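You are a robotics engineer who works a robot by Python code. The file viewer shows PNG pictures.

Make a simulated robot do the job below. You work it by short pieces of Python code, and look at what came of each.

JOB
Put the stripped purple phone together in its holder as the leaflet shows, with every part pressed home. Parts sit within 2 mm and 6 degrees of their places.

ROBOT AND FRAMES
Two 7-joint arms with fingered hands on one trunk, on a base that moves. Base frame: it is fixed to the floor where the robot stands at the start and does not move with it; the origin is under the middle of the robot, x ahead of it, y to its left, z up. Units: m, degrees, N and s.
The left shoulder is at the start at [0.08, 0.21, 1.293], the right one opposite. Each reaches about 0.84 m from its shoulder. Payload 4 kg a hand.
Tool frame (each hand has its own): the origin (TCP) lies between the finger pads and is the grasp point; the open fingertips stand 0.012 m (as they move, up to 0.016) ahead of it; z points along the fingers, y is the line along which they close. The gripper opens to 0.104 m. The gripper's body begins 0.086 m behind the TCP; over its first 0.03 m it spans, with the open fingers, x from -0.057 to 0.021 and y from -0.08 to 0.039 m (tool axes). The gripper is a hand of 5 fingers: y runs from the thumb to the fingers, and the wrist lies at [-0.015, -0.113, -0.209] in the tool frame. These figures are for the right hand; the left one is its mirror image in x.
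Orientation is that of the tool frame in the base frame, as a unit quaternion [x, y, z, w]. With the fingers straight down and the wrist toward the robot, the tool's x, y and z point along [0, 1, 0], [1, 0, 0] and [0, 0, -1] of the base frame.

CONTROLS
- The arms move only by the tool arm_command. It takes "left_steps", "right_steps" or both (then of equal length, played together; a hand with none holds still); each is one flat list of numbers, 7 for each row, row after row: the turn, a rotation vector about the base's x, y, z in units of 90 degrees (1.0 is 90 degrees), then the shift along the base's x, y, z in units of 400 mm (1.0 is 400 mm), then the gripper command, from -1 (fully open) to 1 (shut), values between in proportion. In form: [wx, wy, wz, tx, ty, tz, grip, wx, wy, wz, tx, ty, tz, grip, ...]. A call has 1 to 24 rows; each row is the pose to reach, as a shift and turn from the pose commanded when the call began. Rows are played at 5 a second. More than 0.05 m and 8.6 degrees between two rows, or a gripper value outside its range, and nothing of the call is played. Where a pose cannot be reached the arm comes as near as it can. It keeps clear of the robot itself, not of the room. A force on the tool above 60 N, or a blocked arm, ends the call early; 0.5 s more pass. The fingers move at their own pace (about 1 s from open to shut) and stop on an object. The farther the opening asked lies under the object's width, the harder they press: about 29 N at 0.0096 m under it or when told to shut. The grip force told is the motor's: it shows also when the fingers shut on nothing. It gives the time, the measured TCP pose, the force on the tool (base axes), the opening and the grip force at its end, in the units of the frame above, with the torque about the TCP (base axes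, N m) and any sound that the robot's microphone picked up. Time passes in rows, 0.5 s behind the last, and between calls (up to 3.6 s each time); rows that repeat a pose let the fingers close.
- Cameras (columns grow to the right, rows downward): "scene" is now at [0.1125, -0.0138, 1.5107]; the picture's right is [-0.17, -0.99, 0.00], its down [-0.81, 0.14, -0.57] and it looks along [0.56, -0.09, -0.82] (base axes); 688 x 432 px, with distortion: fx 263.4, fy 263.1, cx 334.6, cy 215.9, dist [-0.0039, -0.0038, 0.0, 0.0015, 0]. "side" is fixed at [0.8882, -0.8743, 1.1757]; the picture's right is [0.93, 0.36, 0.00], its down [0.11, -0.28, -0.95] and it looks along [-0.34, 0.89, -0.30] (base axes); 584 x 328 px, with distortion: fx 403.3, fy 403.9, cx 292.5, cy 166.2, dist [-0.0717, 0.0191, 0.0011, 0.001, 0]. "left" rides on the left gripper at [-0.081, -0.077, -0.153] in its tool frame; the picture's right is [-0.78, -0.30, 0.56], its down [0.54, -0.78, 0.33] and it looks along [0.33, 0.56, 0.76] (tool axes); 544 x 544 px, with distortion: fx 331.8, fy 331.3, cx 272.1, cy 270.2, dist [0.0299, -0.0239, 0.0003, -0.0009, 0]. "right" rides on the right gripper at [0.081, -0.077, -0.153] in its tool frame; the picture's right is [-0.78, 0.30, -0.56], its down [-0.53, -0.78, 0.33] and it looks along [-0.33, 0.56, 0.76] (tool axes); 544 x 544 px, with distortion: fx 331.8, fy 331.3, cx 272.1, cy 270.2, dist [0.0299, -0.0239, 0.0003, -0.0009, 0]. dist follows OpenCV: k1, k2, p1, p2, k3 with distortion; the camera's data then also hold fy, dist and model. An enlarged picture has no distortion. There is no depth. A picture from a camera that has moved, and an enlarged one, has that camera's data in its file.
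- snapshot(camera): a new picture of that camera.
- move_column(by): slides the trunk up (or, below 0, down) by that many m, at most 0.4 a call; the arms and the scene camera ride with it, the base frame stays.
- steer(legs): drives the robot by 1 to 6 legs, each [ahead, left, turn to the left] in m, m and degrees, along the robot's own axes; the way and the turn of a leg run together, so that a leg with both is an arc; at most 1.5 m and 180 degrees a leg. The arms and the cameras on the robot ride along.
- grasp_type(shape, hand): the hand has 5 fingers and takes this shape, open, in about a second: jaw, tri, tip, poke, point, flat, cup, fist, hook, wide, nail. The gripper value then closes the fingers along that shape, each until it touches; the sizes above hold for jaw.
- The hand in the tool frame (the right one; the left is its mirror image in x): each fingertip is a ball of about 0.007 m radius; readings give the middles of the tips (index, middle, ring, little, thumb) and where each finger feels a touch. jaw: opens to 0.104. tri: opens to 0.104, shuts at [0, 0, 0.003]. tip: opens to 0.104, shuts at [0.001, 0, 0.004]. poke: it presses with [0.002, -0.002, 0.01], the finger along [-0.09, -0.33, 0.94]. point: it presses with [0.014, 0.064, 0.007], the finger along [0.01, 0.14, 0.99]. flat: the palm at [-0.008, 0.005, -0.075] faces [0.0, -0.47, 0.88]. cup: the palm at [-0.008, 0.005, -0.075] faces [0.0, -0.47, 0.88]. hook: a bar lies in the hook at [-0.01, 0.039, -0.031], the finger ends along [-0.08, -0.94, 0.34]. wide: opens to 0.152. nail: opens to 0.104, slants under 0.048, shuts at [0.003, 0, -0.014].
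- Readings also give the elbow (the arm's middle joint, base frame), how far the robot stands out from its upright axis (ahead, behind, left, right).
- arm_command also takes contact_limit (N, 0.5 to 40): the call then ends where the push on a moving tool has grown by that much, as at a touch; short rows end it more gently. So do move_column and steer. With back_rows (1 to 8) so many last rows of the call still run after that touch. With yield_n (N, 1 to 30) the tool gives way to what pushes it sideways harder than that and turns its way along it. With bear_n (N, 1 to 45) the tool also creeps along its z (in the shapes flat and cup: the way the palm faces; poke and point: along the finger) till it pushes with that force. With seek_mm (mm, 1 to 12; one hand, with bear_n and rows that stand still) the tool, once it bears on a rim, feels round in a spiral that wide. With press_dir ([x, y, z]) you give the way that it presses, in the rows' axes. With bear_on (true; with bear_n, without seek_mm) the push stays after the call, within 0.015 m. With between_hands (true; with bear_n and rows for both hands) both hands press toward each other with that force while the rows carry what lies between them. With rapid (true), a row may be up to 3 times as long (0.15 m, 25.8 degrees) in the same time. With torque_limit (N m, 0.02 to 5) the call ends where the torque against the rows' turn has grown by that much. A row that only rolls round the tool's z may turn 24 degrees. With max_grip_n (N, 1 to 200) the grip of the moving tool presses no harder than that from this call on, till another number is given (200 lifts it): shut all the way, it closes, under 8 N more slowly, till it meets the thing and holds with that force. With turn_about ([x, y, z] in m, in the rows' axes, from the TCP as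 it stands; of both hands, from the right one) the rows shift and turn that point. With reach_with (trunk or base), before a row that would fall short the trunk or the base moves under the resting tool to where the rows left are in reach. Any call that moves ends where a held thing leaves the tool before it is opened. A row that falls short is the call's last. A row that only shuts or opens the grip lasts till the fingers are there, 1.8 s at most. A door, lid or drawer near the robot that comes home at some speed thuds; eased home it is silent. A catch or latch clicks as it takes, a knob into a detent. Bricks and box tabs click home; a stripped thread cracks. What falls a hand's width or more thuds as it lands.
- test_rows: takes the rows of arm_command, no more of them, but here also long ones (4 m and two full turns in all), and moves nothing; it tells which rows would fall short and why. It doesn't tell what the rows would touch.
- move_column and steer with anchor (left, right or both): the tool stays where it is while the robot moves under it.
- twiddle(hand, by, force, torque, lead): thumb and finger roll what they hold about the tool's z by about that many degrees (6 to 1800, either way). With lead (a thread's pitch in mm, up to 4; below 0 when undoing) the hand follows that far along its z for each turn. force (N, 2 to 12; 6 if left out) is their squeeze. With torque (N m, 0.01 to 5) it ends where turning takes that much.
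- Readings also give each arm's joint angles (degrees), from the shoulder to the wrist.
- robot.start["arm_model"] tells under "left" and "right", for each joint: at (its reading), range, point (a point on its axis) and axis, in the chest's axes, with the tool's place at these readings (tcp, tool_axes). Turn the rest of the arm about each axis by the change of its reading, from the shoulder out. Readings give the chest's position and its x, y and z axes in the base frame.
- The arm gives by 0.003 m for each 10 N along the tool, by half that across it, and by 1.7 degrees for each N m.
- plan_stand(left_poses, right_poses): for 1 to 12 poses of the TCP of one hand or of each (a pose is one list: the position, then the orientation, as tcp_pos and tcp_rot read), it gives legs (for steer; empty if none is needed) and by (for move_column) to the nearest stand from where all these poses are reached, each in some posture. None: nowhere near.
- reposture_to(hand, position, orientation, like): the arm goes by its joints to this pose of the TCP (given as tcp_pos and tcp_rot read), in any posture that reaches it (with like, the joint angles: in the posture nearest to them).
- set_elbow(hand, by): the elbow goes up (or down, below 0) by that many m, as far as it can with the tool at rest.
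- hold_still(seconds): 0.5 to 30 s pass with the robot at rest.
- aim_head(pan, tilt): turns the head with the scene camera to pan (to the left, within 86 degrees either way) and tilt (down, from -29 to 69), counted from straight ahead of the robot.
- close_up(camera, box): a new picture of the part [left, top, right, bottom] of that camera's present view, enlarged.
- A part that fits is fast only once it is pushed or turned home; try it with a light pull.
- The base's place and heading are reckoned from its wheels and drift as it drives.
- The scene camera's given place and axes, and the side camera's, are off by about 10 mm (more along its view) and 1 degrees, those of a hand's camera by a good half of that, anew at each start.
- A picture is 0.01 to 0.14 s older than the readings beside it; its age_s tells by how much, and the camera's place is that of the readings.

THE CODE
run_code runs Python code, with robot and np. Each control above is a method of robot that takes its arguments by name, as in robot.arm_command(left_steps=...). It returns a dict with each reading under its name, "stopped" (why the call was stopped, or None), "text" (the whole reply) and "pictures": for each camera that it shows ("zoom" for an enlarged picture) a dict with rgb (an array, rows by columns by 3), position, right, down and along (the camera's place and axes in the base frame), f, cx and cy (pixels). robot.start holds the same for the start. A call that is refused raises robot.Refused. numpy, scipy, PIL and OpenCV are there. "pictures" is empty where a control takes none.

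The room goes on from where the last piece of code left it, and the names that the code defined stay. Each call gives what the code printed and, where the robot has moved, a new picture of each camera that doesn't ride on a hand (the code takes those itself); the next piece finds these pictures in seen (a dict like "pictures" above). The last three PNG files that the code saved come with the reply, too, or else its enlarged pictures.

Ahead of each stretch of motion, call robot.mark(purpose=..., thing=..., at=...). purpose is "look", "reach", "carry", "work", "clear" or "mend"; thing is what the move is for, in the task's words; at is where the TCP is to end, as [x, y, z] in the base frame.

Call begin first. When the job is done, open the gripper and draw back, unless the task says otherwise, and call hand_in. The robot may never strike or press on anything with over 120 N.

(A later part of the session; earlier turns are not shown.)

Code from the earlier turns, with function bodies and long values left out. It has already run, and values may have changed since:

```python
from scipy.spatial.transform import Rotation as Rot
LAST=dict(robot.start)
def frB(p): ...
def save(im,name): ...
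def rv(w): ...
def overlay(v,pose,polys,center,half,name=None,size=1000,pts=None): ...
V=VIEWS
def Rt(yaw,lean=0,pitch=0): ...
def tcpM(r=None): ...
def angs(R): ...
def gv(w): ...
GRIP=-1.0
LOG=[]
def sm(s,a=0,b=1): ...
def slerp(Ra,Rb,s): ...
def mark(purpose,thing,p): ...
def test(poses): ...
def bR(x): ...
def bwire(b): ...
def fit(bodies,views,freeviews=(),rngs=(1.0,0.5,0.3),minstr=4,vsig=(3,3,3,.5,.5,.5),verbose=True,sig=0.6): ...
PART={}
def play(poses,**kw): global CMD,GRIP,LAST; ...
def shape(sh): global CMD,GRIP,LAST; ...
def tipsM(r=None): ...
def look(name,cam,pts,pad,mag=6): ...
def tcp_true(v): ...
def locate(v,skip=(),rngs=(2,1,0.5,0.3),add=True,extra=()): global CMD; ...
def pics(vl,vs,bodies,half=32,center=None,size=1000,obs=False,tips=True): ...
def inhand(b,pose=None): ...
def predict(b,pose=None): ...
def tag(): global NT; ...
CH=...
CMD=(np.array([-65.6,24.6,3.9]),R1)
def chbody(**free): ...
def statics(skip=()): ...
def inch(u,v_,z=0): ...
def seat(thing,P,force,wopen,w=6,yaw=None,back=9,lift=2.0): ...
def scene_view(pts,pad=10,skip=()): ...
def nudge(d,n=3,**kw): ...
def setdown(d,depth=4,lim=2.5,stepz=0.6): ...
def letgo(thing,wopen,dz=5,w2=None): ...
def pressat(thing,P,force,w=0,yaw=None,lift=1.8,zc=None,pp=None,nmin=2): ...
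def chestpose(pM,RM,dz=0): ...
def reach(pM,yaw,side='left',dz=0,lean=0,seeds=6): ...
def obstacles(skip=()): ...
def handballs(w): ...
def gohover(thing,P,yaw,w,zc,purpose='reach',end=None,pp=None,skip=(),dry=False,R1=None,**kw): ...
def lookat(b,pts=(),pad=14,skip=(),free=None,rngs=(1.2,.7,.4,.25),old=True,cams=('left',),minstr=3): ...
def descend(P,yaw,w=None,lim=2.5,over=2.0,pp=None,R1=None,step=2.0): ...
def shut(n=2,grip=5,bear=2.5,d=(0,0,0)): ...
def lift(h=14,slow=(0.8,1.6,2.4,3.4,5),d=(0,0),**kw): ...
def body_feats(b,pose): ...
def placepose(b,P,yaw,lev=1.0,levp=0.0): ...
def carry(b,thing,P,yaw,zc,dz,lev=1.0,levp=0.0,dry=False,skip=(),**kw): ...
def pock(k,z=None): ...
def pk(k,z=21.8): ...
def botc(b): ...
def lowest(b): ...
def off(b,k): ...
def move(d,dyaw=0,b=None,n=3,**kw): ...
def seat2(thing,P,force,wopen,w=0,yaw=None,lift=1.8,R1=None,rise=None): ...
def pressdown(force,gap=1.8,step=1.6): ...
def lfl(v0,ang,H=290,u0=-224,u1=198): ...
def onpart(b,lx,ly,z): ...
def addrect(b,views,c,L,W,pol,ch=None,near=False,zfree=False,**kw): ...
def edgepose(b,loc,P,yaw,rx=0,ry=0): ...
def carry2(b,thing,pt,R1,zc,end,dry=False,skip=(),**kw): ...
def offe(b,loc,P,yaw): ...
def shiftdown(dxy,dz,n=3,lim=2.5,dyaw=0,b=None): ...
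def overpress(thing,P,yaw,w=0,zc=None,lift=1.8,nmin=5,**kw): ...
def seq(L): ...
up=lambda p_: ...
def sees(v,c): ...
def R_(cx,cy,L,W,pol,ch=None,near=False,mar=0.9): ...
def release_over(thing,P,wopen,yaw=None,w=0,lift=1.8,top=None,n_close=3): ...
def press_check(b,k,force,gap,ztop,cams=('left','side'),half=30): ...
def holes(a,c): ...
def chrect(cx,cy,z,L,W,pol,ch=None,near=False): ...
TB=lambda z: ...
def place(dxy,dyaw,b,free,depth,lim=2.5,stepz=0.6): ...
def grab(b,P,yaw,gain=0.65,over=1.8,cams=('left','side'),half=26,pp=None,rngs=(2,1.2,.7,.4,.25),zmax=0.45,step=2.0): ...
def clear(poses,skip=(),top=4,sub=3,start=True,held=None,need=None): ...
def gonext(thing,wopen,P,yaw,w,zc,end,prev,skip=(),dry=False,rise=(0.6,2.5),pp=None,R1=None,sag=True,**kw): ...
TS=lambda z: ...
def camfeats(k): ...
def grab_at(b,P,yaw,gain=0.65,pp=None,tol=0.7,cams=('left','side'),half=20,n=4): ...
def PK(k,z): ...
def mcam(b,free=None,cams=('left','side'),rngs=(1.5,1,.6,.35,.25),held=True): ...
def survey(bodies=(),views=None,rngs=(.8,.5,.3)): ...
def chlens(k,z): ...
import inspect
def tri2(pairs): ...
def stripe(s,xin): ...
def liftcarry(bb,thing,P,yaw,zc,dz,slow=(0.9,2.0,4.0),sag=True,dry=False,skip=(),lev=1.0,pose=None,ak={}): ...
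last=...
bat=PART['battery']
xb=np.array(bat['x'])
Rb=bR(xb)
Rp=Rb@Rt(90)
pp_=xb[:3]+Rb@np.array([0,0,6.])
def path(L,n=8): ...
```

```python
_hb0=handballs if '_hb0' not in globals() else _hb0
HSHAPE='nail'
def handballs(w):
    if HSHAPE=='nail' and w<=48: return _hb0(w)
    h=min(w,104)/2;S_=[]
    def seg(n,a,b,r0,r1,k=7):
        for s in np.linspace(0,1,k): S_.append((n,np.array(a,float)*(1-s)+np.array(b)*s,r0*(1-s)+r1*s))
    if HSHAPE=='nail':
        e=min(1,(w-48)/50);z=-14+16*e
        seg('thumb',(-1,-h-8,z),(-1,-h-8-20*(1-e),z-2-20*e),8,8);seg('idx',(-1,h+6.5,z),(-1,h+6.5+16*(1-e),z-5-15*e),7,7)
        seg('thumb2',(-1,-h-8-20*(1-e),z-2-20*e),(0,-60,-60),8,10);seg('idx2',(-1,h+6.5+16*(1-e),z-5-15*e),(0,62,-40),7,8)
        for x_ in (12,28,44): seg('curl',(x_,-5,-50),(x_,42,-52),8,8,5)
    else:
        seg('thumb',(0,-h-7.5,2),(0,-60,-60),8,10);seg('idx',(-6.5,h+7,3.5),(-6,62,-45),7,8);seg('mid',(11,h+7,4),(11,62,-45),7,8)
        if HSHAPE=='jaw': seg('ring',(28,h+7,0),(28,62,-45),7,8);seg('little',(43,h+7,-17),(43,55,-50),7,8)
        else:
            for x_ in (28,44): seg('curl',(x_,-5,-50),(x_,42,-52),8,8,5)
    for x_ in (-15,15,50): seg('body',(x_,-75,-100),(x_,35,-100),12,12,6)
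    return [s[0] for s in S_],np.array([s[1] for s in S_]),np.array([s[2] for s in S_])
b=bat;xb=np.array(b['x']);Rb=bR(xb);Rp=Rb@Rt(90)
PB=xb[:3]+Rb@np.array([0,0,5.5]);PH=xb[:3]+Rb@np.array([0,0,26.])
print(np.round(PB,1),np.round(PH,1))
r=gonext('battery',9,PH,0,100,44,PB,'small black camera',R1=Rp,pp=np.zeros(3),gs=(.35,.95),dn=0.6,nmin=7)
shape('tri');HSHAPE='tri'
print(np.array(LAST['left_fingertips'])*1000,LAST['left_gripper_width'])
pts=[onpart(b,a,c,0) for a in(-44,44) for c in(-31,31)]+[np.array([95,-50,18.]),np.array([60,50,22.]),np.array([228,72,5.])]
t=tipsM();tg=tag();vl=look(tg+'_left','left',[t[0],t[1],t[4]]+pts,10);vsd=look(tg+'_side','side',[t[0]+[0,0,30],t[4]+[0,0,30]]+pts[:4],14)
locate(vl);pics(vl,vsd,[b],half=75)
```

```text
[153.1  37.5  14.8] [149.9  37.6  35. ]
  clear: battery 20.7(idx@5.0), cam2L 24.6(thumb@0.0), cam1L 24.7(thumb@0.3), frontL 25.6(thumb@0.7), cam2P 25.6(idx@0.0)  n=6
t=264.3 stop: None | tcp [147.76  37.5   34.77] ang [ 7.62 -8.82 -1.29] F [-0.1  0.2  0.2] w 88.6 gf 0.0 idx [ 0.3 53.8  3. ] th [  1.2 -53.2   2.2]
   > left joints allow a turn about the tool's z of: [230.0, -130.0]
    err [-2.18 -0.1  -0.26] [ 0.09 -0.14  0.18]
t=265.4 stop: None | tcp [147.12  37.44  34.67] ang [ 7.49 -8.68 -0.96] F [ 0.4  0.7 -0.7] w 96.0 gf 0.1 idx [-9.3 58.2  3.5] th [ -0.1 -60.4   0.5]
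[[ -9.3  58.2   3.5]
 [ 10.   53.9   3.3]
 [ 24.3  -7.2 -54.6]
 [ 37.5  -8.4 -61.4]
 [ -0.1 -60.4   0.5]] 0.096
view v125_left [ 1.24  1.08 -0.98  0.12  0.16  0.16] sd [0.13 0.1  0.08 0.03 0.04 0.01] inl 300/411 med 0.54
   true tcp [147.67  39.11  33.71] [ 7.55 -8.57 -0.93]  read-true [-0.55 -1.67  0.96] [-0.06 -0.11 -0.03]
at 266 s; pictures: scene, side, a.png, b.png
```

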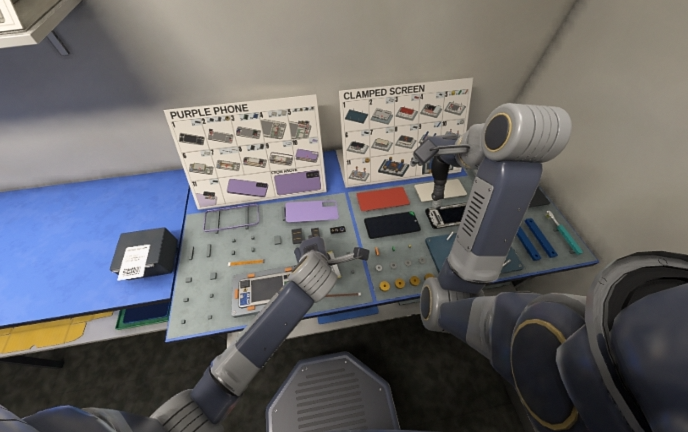

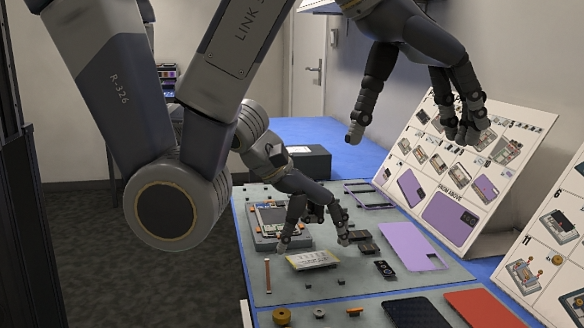

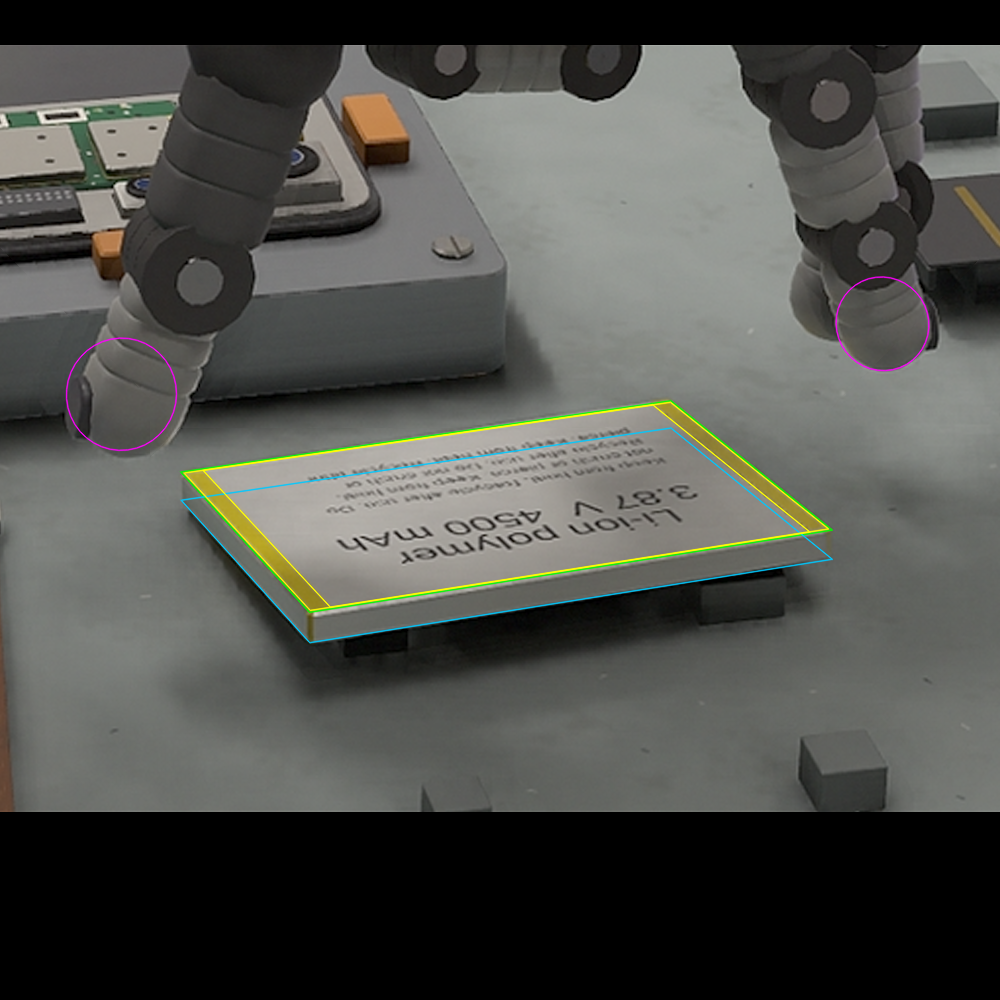

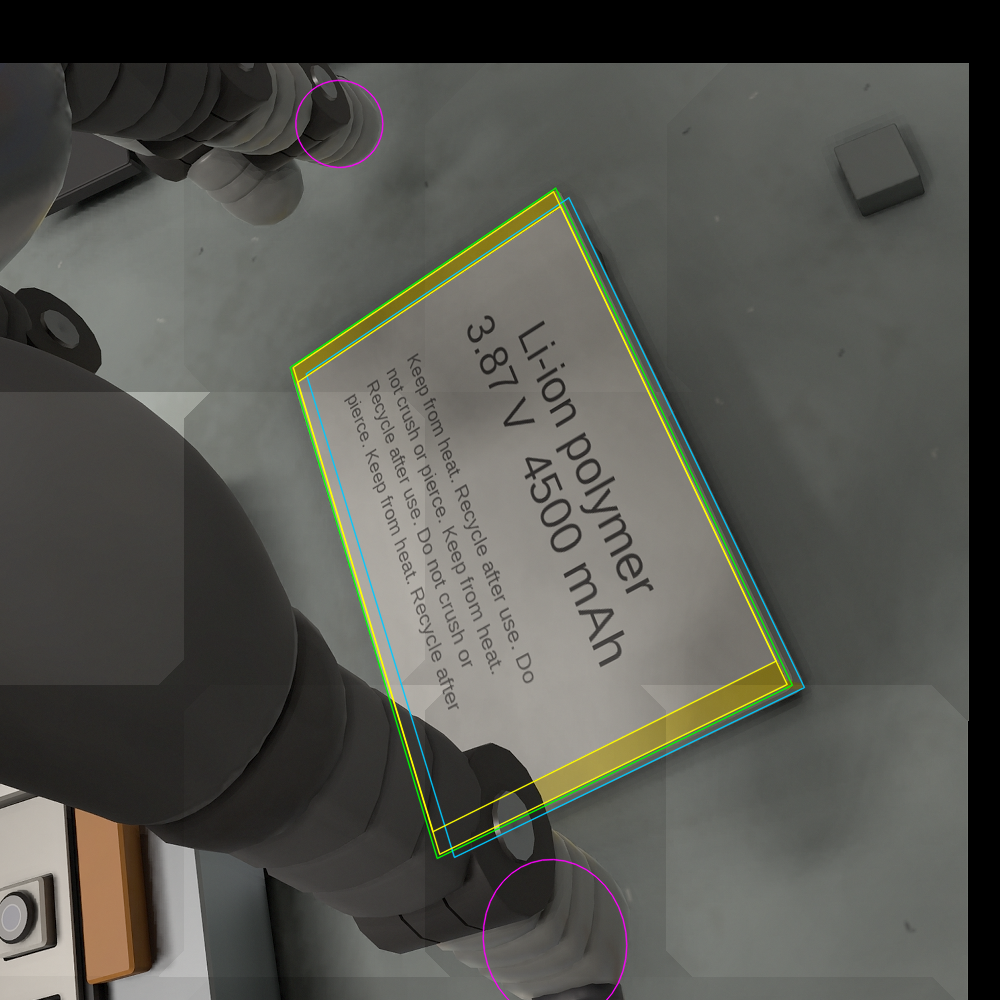

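```python
b['free']=dict(u=.5,v=.5,z=.3,yaw=.5,rx=.5,ry=.5);fit([b],[vl,vsd],rngs=(.6,.4,.3),minstr=3)
xb=np.array(b['x']);Rb=bR(xb);Rp=Rb@Rt(90);PB=xb[:3]+Rb@np.array([0,0,5.0])
p0,Ra=CMD;d=PB-p0;print(np.round(d,2));d[:2]-=np.clip((PB-Rb[:,2]*0-(p0-Rb[:,2]*((p0-PB)@Rb[:,2])))[:2],-3,3)*0.3;print(np.round(d,2))
n=5;ps_=[(p0+np.r_[d[:2]*min(1,i/3),d[2]*sm(i/n)],slerp(Ra,Rp,min(1,i/2)),gv(100-7*min(1,i/3))) for i in range(1,n+1)]
clear(ps_,skip=['battery'])
r=play(ps_,contact_limit=2.5)
def tipsb(b,v):
    t=v['tips'];x=np.array(b['x']);q=(t-x[:3])@bR(x);print('   tips in part: idx',np.round(q[0],1),'mid',np.round(q[1],1),'th',np.round(q[4],1));return q
t=tipsM();tg=tag();vl=look(tg+'_left','left',[t[0],t[1],t[4]]+pts,10);vsd=look(tg+'_side','side',[t[0]+[0,0,30],t[4]+[0,0,30]]+pts[:4],14)
locate(vl);tipsb(b,vl);pics(vl,vsd,[b],half=62,size=1300)
```

```text
battery  [154.1   37.47   9.43 -82.49   8.46  -1.38  82.    57.16   4.53] sd [0.01 0.01 0.02 0.02 0.04 0.02] v125_left:155/0.31 v125_side:212/0.20
[  5.69  -1.61 -19.34]
[  4.87  -1.16 -19.34]
  clear: cabB 19.0(thumb@5.0), plate 31.7(curl@5.0), covS 31.8(idx@0.0), s6 32.1(curl@5.0)  n=5
t=267.1 stop: None | tcp [152.45  35.7   16.07] ang [ 7.54 -8.6  -1.63] F [-0.1  0.3  1.5] w 94.8 gf 0.0 idx [-8.2 47.1  6.1] th [ -0.4 -53.3   3. ]
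   > left_touch: [[-0.0084, 0.04, 0.0055], -, -, -, -]
   > left joints allow a turn about the tool's z of: [220.0, -130.0]
    err [-0.09 -2.25  1.7 ] [-0.23 -0.17 -0.  ]
view v126_left [ 2.18  2.8   0.07 -0.42  0.24  0.23] sd [0.13 0.18 0.1  0.06 0.04 0.02] inl 208/249 med 0.45
   true tcp [154.02  37.43  16.11] [ 7.88 -8.23 -1.95]  read-true [-1.56 -1.72 -0.04] [-0.34 -0.37  0.32]
   tips in part: idx [-46.9   8.8   0.1] mid [-53.6  -9.5   2.9] th [53.5  1.6  4.1]
at 267 s; pictures: scene, side, a.png, b.png
```

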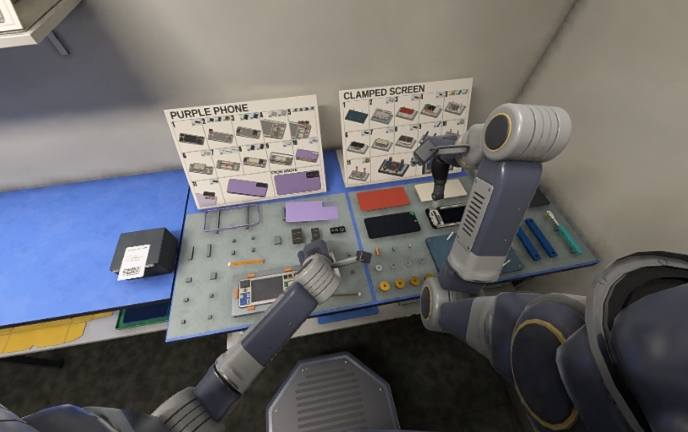

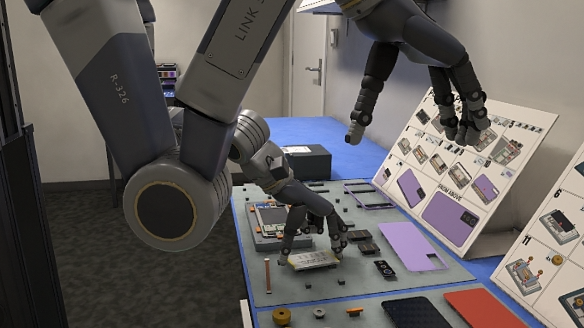

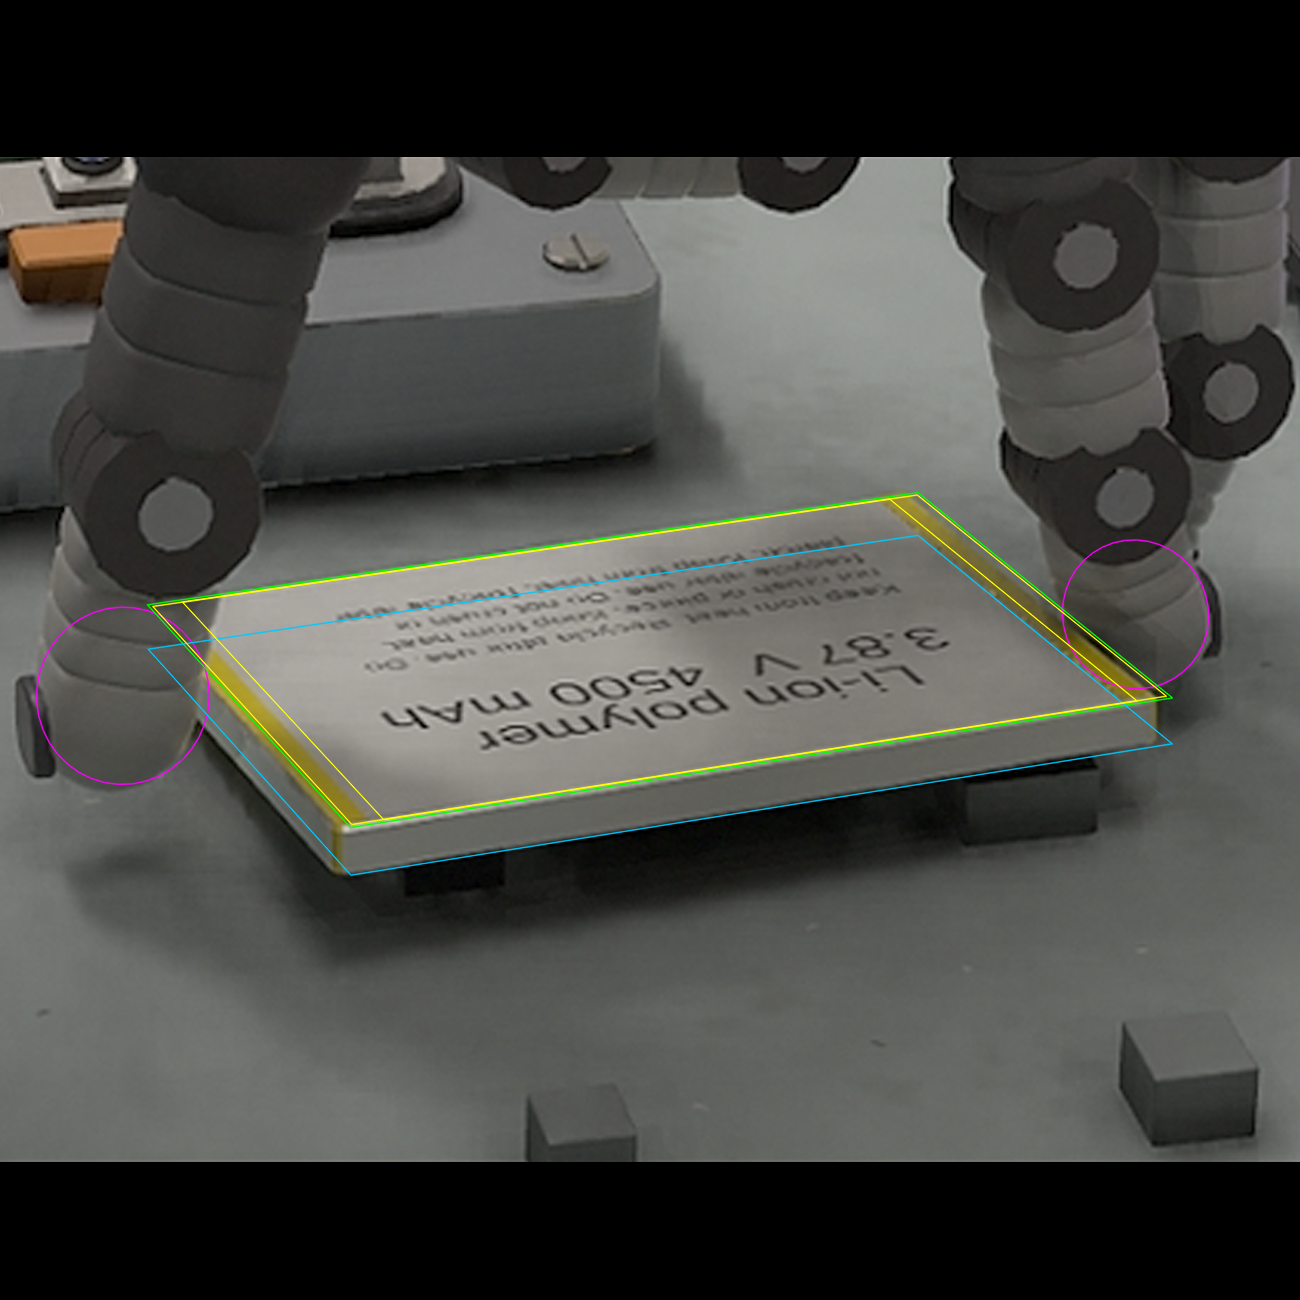

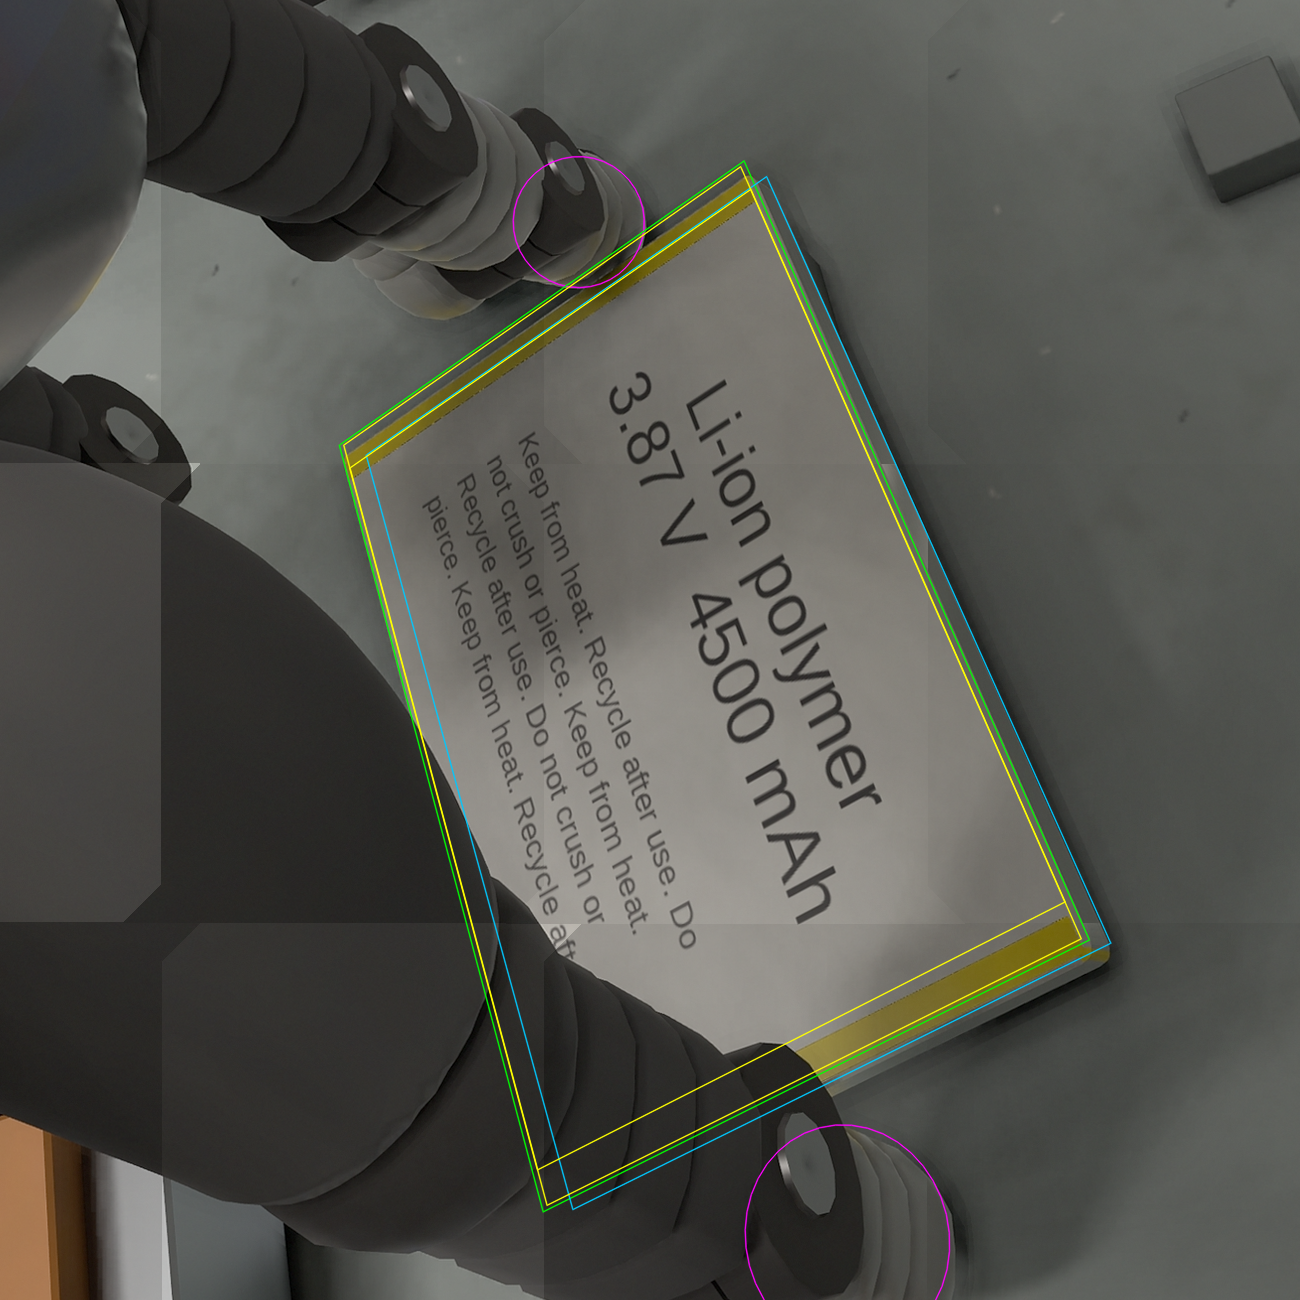

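```python
p0,Ra=CMD;R1=Ra@rv([0,0,0]);R1=Rt(7.6,-8.4,-0.75);p1=p0+[0,-0.6,-0.1]
r=play([((p0+p1)/2,slerp(Ra,R1,.5),GRIP),(p1,R1,GRIP),(p1,R1,1.0),(p1,R1,1.0)],max_grip_n=8)
t=tipsM();tg=tag();vl=look(tg+'_left','left',[t[0],t[1],t[4]]+pts,10);vsd=look(tg+'_side','side',[t[0]+[0,0,30],t[4]+[0,0,30]]+pts[:4],14)
b['gone']=True;b['wgrip']=82
locate(vl,skip=['battery']);b['x'][1]-=1.5;vsd['occ']=vl['occ']
b['free']=dict(u=2,v=2,z=1,yaw=2,rx=2,ry=2);fit([b],[vl,vsd],rngs=(2,1.2,.6,.4,.3),minstr=3);inhand(b)
tipsb(b,vl);pics(vl,vsd,[b],half=62,size=1300)
```

```text
t=269.6 stop: None | tcp [152.87  35.43  16.07] ang [ 6.93 -9.01 -0.26] F [-0.4 -1.9  2.1] w 82.7 gf 8.4 idx [-7.2 48.8  6.1] th [ -1.  -46.3   3.5]
   > left_mean force: [-0.94, -0.39, 1.16]
   > left_touch: [-, [0.0089, 0.0399, 0.0064], -, -, [-0.002, -0.0396, 0.006]]
   > left joints allow a turn about the tool's z of: [230.0, -130.0]
    err [-1.15 -1.4   0.06] [ 0.55 -0.55 -0.6 ]
view v127_left [ 1.4   2.13  0.34 -0.32  0.18  0.21] sd [0.18 0.25 0.11 0.07 0.05 0.03] inl 158/194 med 0.49
   true tcp [154.33  36.96  16.21] [ 7.18 -8.71 -0.64]  read-true [-1.46 -1.54 -0.14] [-0.26 -0.31  0.38]
battery  [154.14  37.5    9.46 -81.86   8.34  -1.76  82.    57.16   4.53] sd [0.02 0.01 0.03 0.02 0.04 0.03] v127_left:138/0.39 v127_side:151/0.71
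   in hand [1.15 0.63 6.64]
   tips in part: idx [-48.    9.1   1.4] mid [-45.3  -6.4   3.2] th [47.   1.3  2.4]
at 270 s; pictures: scene, side, a.png, b.png
```

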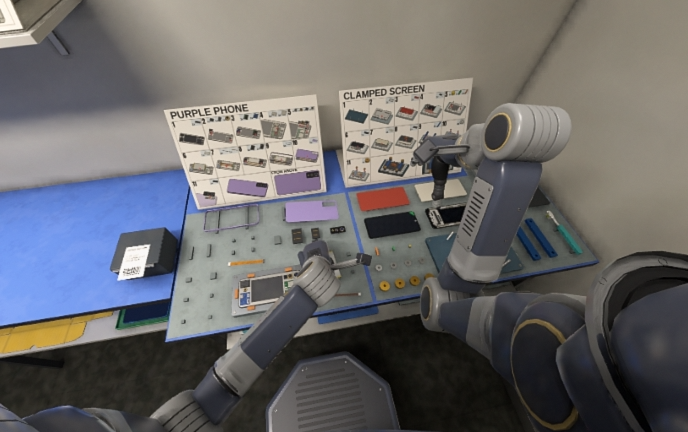

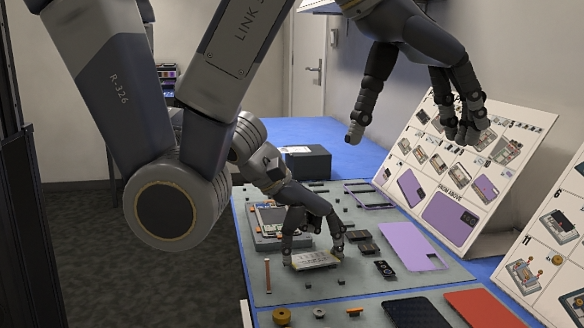

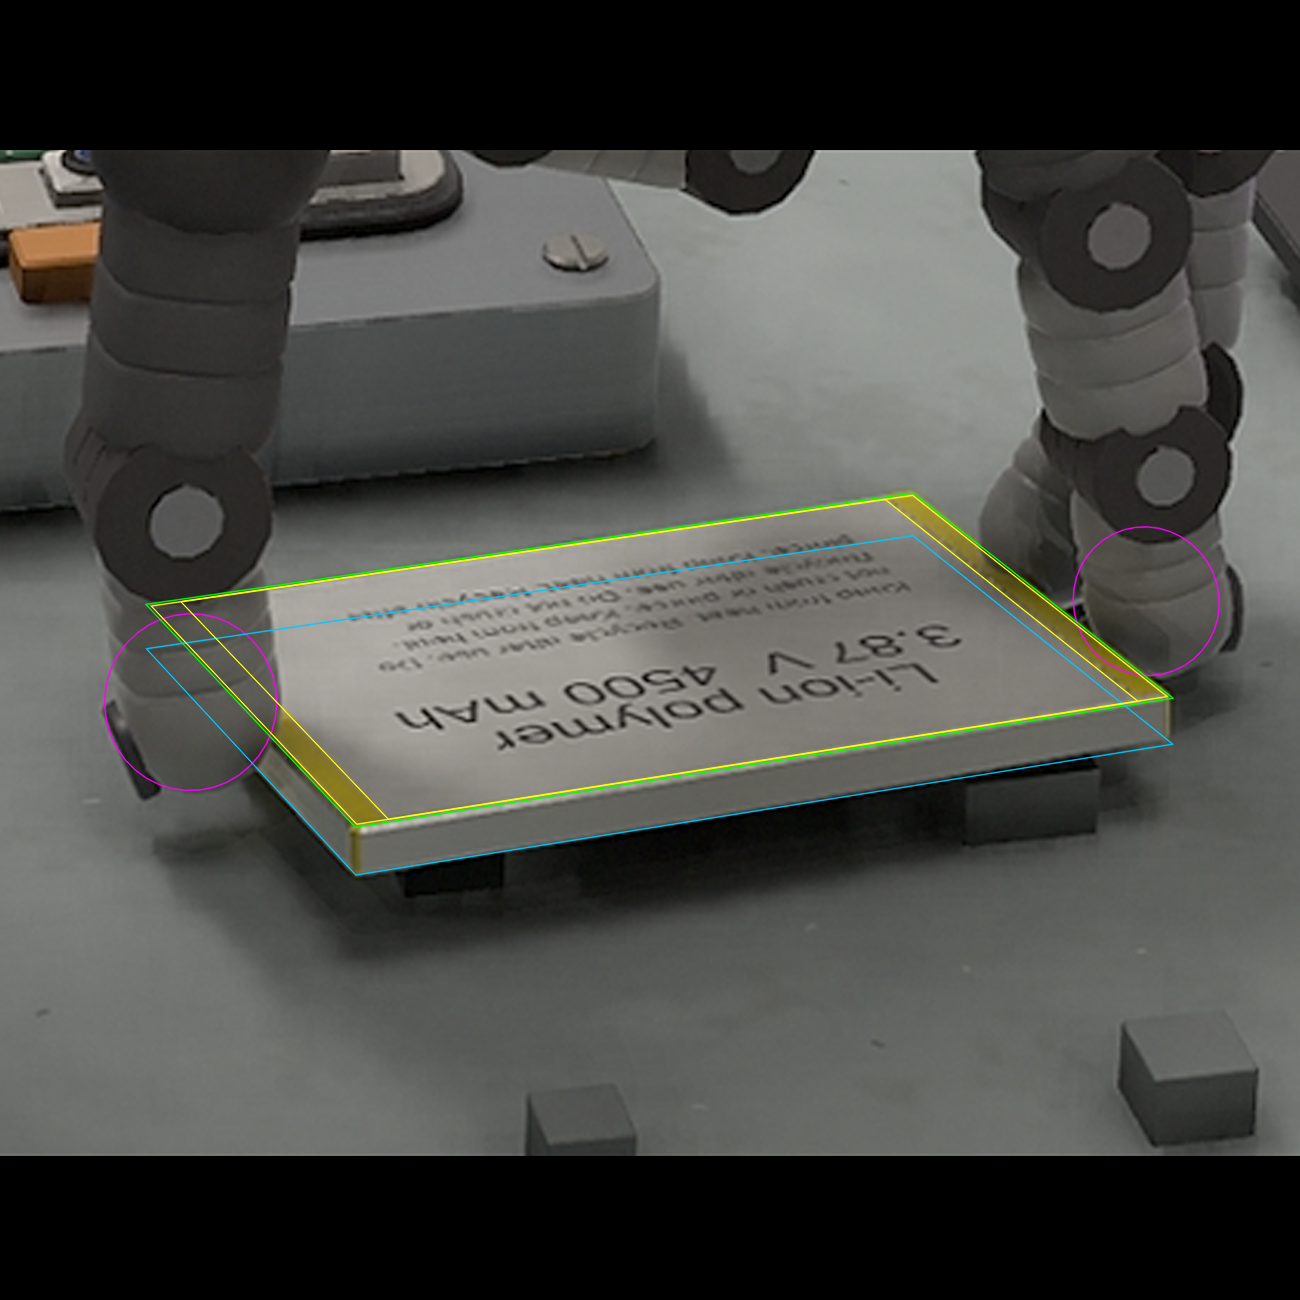

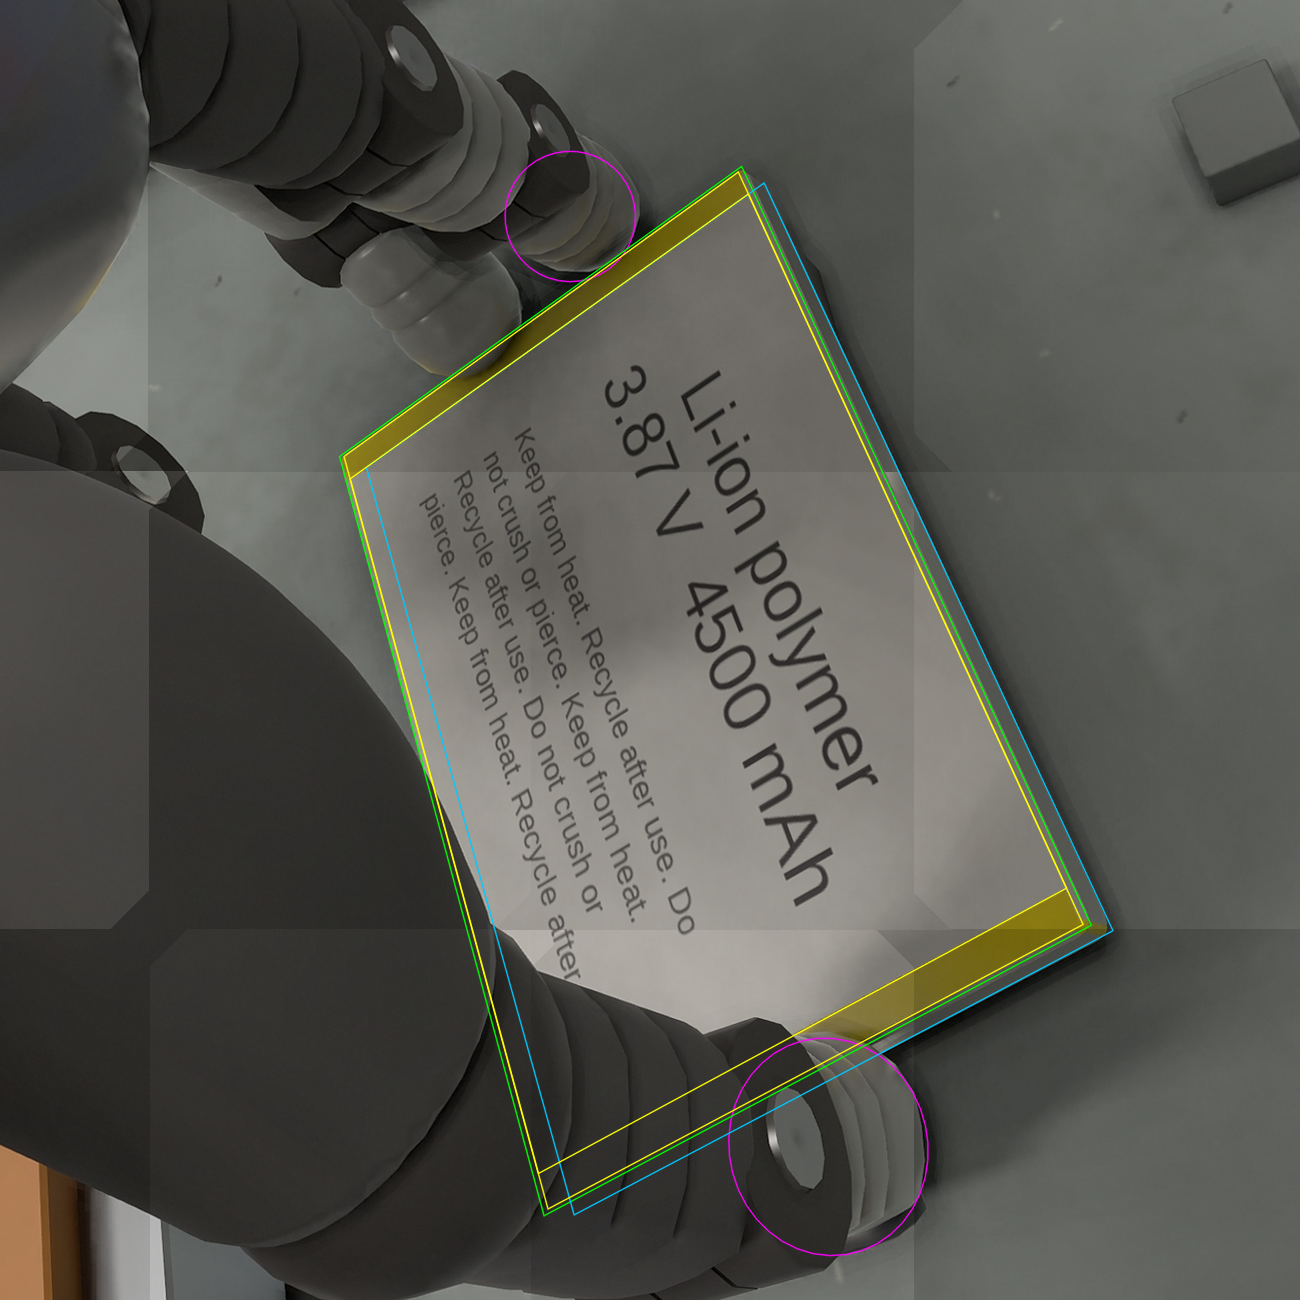

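```python
x_=np.array(pk('battery')['x']);print(np.round(x_,2))
mark('carry','battery',[x_[0],x_[1],33])
p0,Ra=CMD
r=play([(p0+[0,0,z_],Ra,1.0) for z_ in (0.8,2.2,4.2,6.5)])
def mbat(b,free=None,cams=('left','side'),rngs=(1.5,1,.6,.4,.3),extra_pts=(),held=True,chfree=False):
    if held: predict(b)
    L_,W_=b['x'][6:8];P4=[onpart(b,a,c,0) for a in(-L_/2-3,L_/2+3) for c in(-W_/2-3,W_/2+3)]
    t=tipsM();tg=tag();vl=look(tg+'_left','left',[t[0],t[1],t[4]]+P4+list(extra_pts),10);vs=[vl]
    if 'side' in cams: vs.append(look(tg+'_side','side',P4+list(extra_pts[:4]),10))
    if 'scene' in cams: vs.append(scene_view(P4+list(extra_pts),8,skip=[b['name']]))
    locate(vl,skip=[b['name']],add=False);t=vl['tips']
    for v in vs: v['occ']=[(t[0],7),(t[1],7),(t[4],9)]
    if chfree:
        st=[s_ for s_ in statics([b['name']]) if s_['name']!='chassis'];fv=[v for v in vs if v['cam']!='side']
        fit(st+[chbody(u=.3,v=.3,yaw=.3)],vs,fv,rngs=(.5,.3),minstr=3,vsig=(1,1,1,.15,.15,.15),verbose=False)
        print('   chassis',np.round(CH['x'][:4],2));globals()['CMD']=tcp_true(vl)
    if held: predict(b)
    b['free']=free or dict(u=1.5,v=1.5,z=1.5,yaw=2,rx=4,ry=2);fit([b],vs,rngs=rngs,minstr=3)
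    if held: inhand(b);print('   tilt in hand',np.round(Rot.from_matrix(b['hold'][1]).as_euler('xyz',degrees=True),1))
    tipsb(b,vl);return vs
print('   tilt in hand',np.round(Rot.from_matrix(b['hold'][1]).as_euler('xyz',degrees=True),1))
vs=mbat(b,extra_pts=pts[4:],rngs=(3,2,1,.6,.4,.3));pics(vs[0],vs[1],[b],half=62,size=1100)
```

```text
[-8.2  -0.37 21.8  -0.06  0.    0.   82.61 58.68  0.  ]
t=270.9 stop: None | tcp [154.7   35.64  21.97] ang [ 6.94 -8.96 -0.42] F [-1.   0.5  0.9] w 71.5 gf 8.3 idx [-8.1 49.8  5. ] th [ -0.6 -36.    4. ]
   > left_touch: [-, [0.0052, 0.0386, 0.012], -, -, [-0.004, -0.0407, 0.0118]]
   > left joints allow a turn about the tool's z of: [230.0, -130.0]
    err [ 0.36 -1.32 -0.73] [ 0.25 -0.22 -0.21]
   tilt in hand [179.6   1.  -91. ]
view v128_left [ 1.13  1.71  0.08 -0.19  0.23  0.23] sd [0.19 0.26 0.12 0.07 0.05 0.03] inl 157/195 med 0.43
   true tcp [154.47  36.52  21.73] [ 7.24 -8.63 -0.65]  read-true [ 0.23 -0.88  0.24] [-0.31 -0.32  0.23]
battery  [154.32  37.07  15.4  -80.87   7.99  -1.12  82.    57.16   4.53] sd [0.24 1.48 0.06 0.06 0.08 0.1 ] v128_left:9/1.50 v128_side:49/0.08
   in hand [1.03 0.64 6.24]
   tilt in hand [179.4   0.2 -91.9]
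   tips in part: idx [-48.8  10.7   1.5] mid [-39.9  -7.6   2. ] th [36.7  0.4  2.1]
at 271 s; pictures: scene, side, a.png, b.png
```

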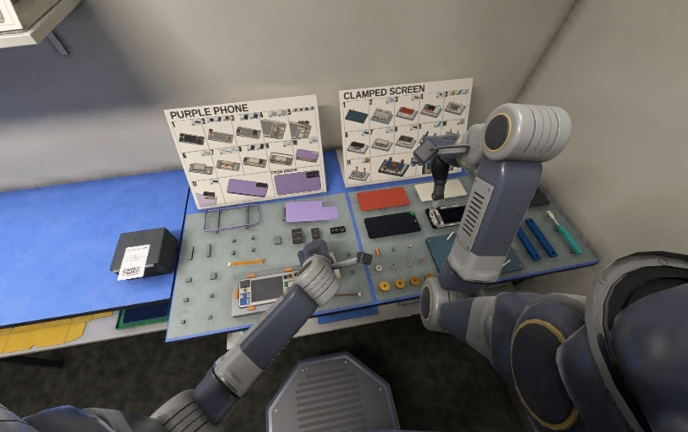

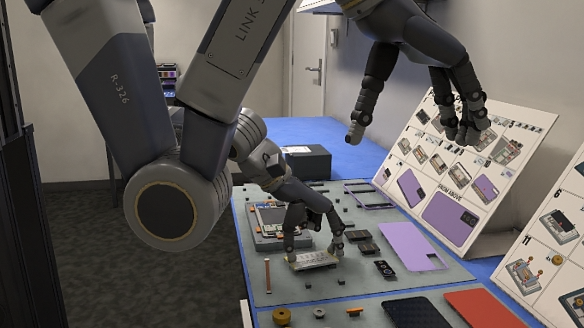

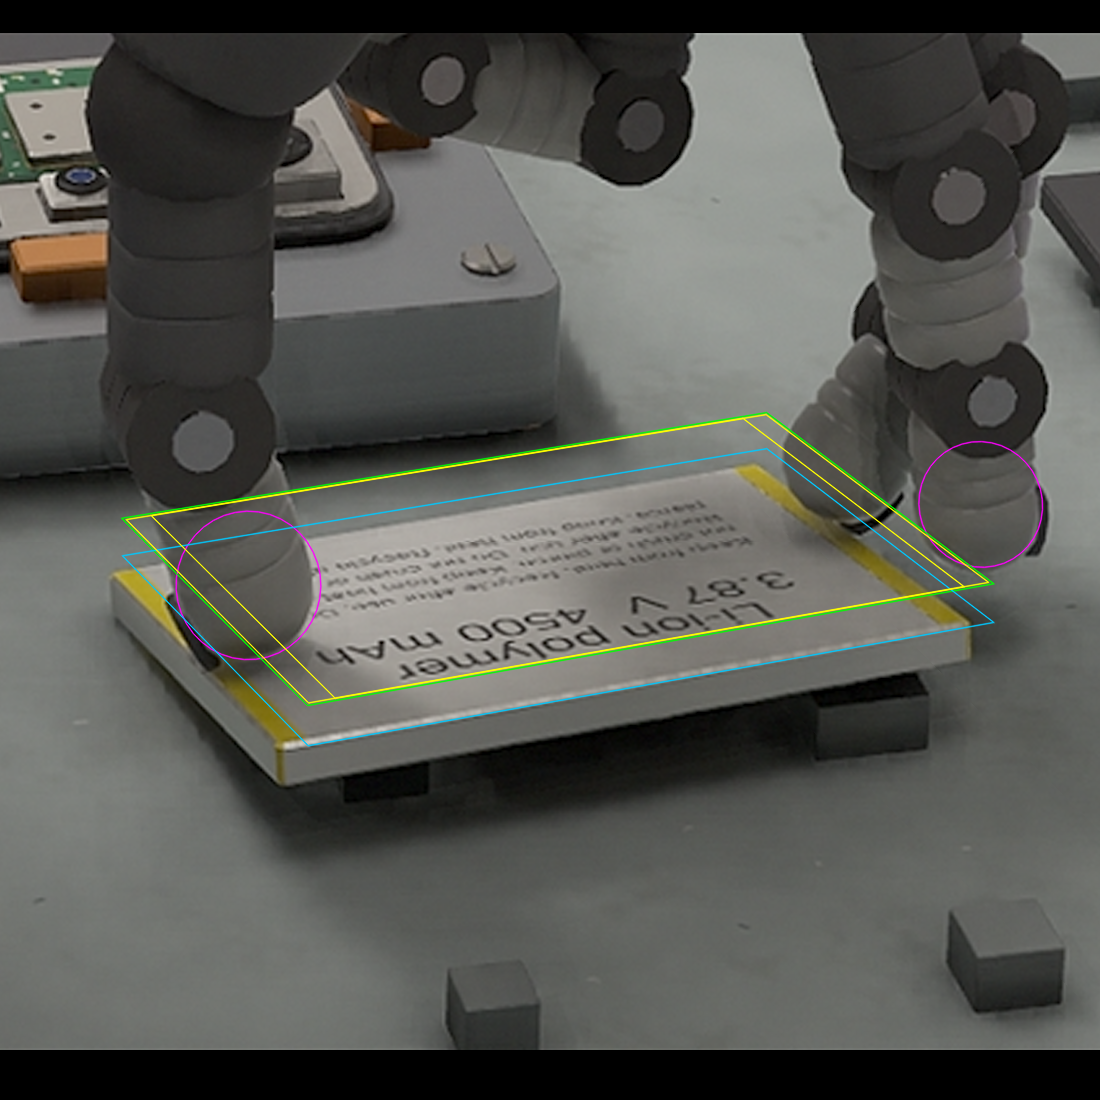

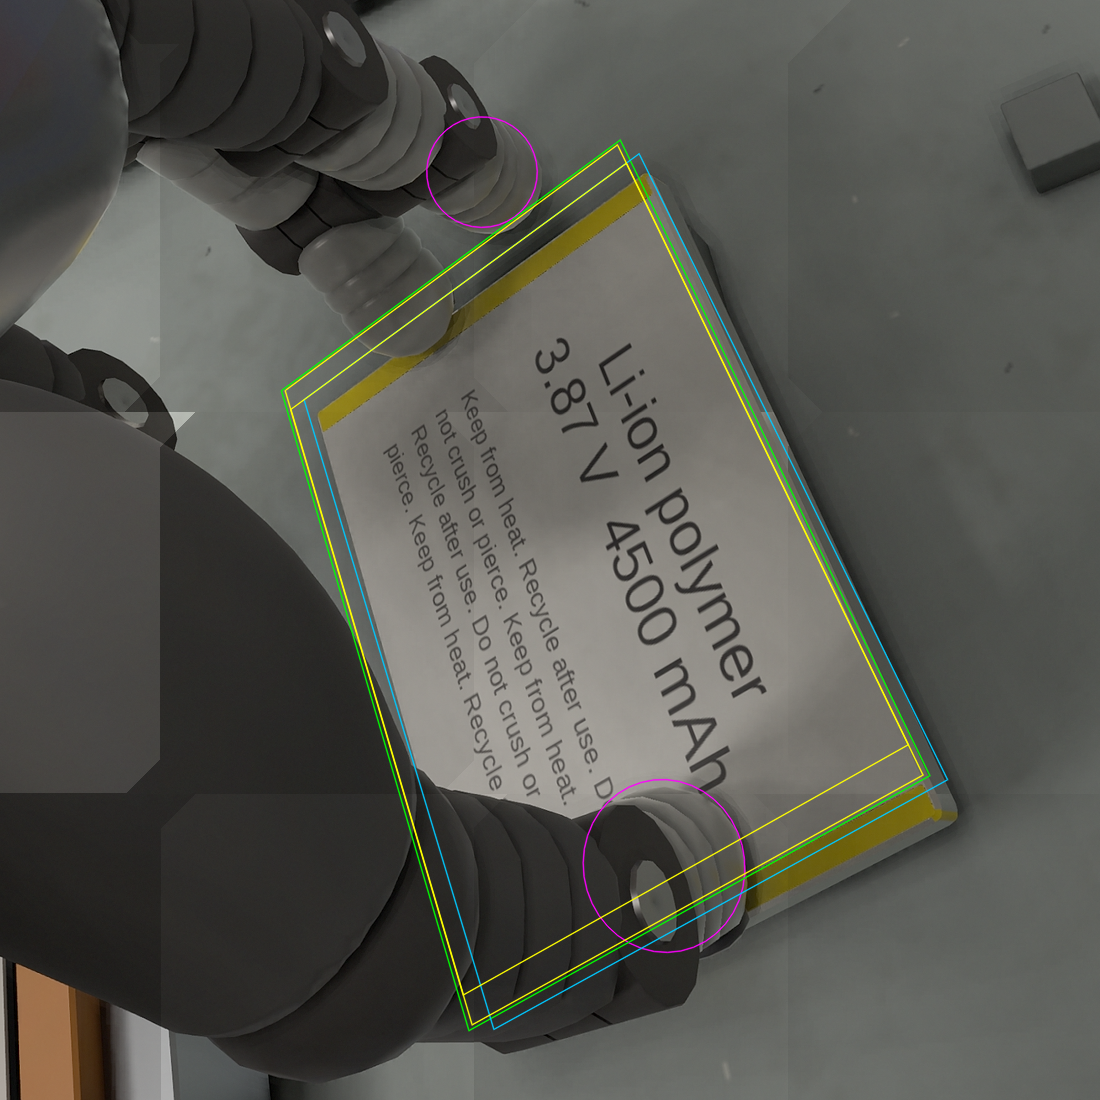

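```python
b['x'][:6]=[154.3,36.3,9.5,-81,8.3,-1.5]
vs=mbat(b,extra_pts=pts[4:],rngs=(3,2,1,.6,.4,.3),held=False);inhand(b)
t=vs[0]['tips'];print(LAST['left_fingertips'])
A=overlay(vs[1],vs[1]['pose'],bwire(b),t[4]-[0,0,5],16,None,750);B=overlay(vs[1],vs[1]['pose'],bwire(b),t[1]-[0,0,5],16,None,750)
C=overlay(vs[0],vs[0]['pose'],bwire(b),t[4]-[0,0,5],16,None,750);D=overlay(vs[0],vs[0]['pose'],bwire(b),t[1]-[0,0,5],16,None,750)
save(np.vstack([np.hstack([A,B]),np.hstack([C,D])]),'a.png')
```

```text
view v129_left [ 1.13  1.72  0.07 -0.19  0.23  0.24] sd [0.19 0.26 0.12 0.07 0.05 0.03] inl 156/195 med 0.43
   true tcp [154.46  36.52  21.73] [ 7.25 -8.63 -0.65]  read-true [ 0.23 -0.88  0.25] [-0.31 -0.32  0.24]
battery  [154.44  35.02   9.69 -82.1    9.94  -0.89  82.    57.16   4.53] sd [0.01 0.02 0.03 0.02 0.03 0.03] v129_left:141/0.33 v129_side:101/0.66
   tips in part: idx [-51.   10.8   6.8] mid [-41.7  -7.3   7.9] th [34.7  2.4  7.7]
   in hand [ 2.01 -1.35 11.88]
[[-0.0081, 0.0498, 0.005], [0.0099, 0.0403, 0.0043], [0.0253, -0.0061, -0.0627], [0.0355, -0.0062, -0.0676], [-0.0006, -0.036, 0.004]]
at 271 s; pictures: a.png
```

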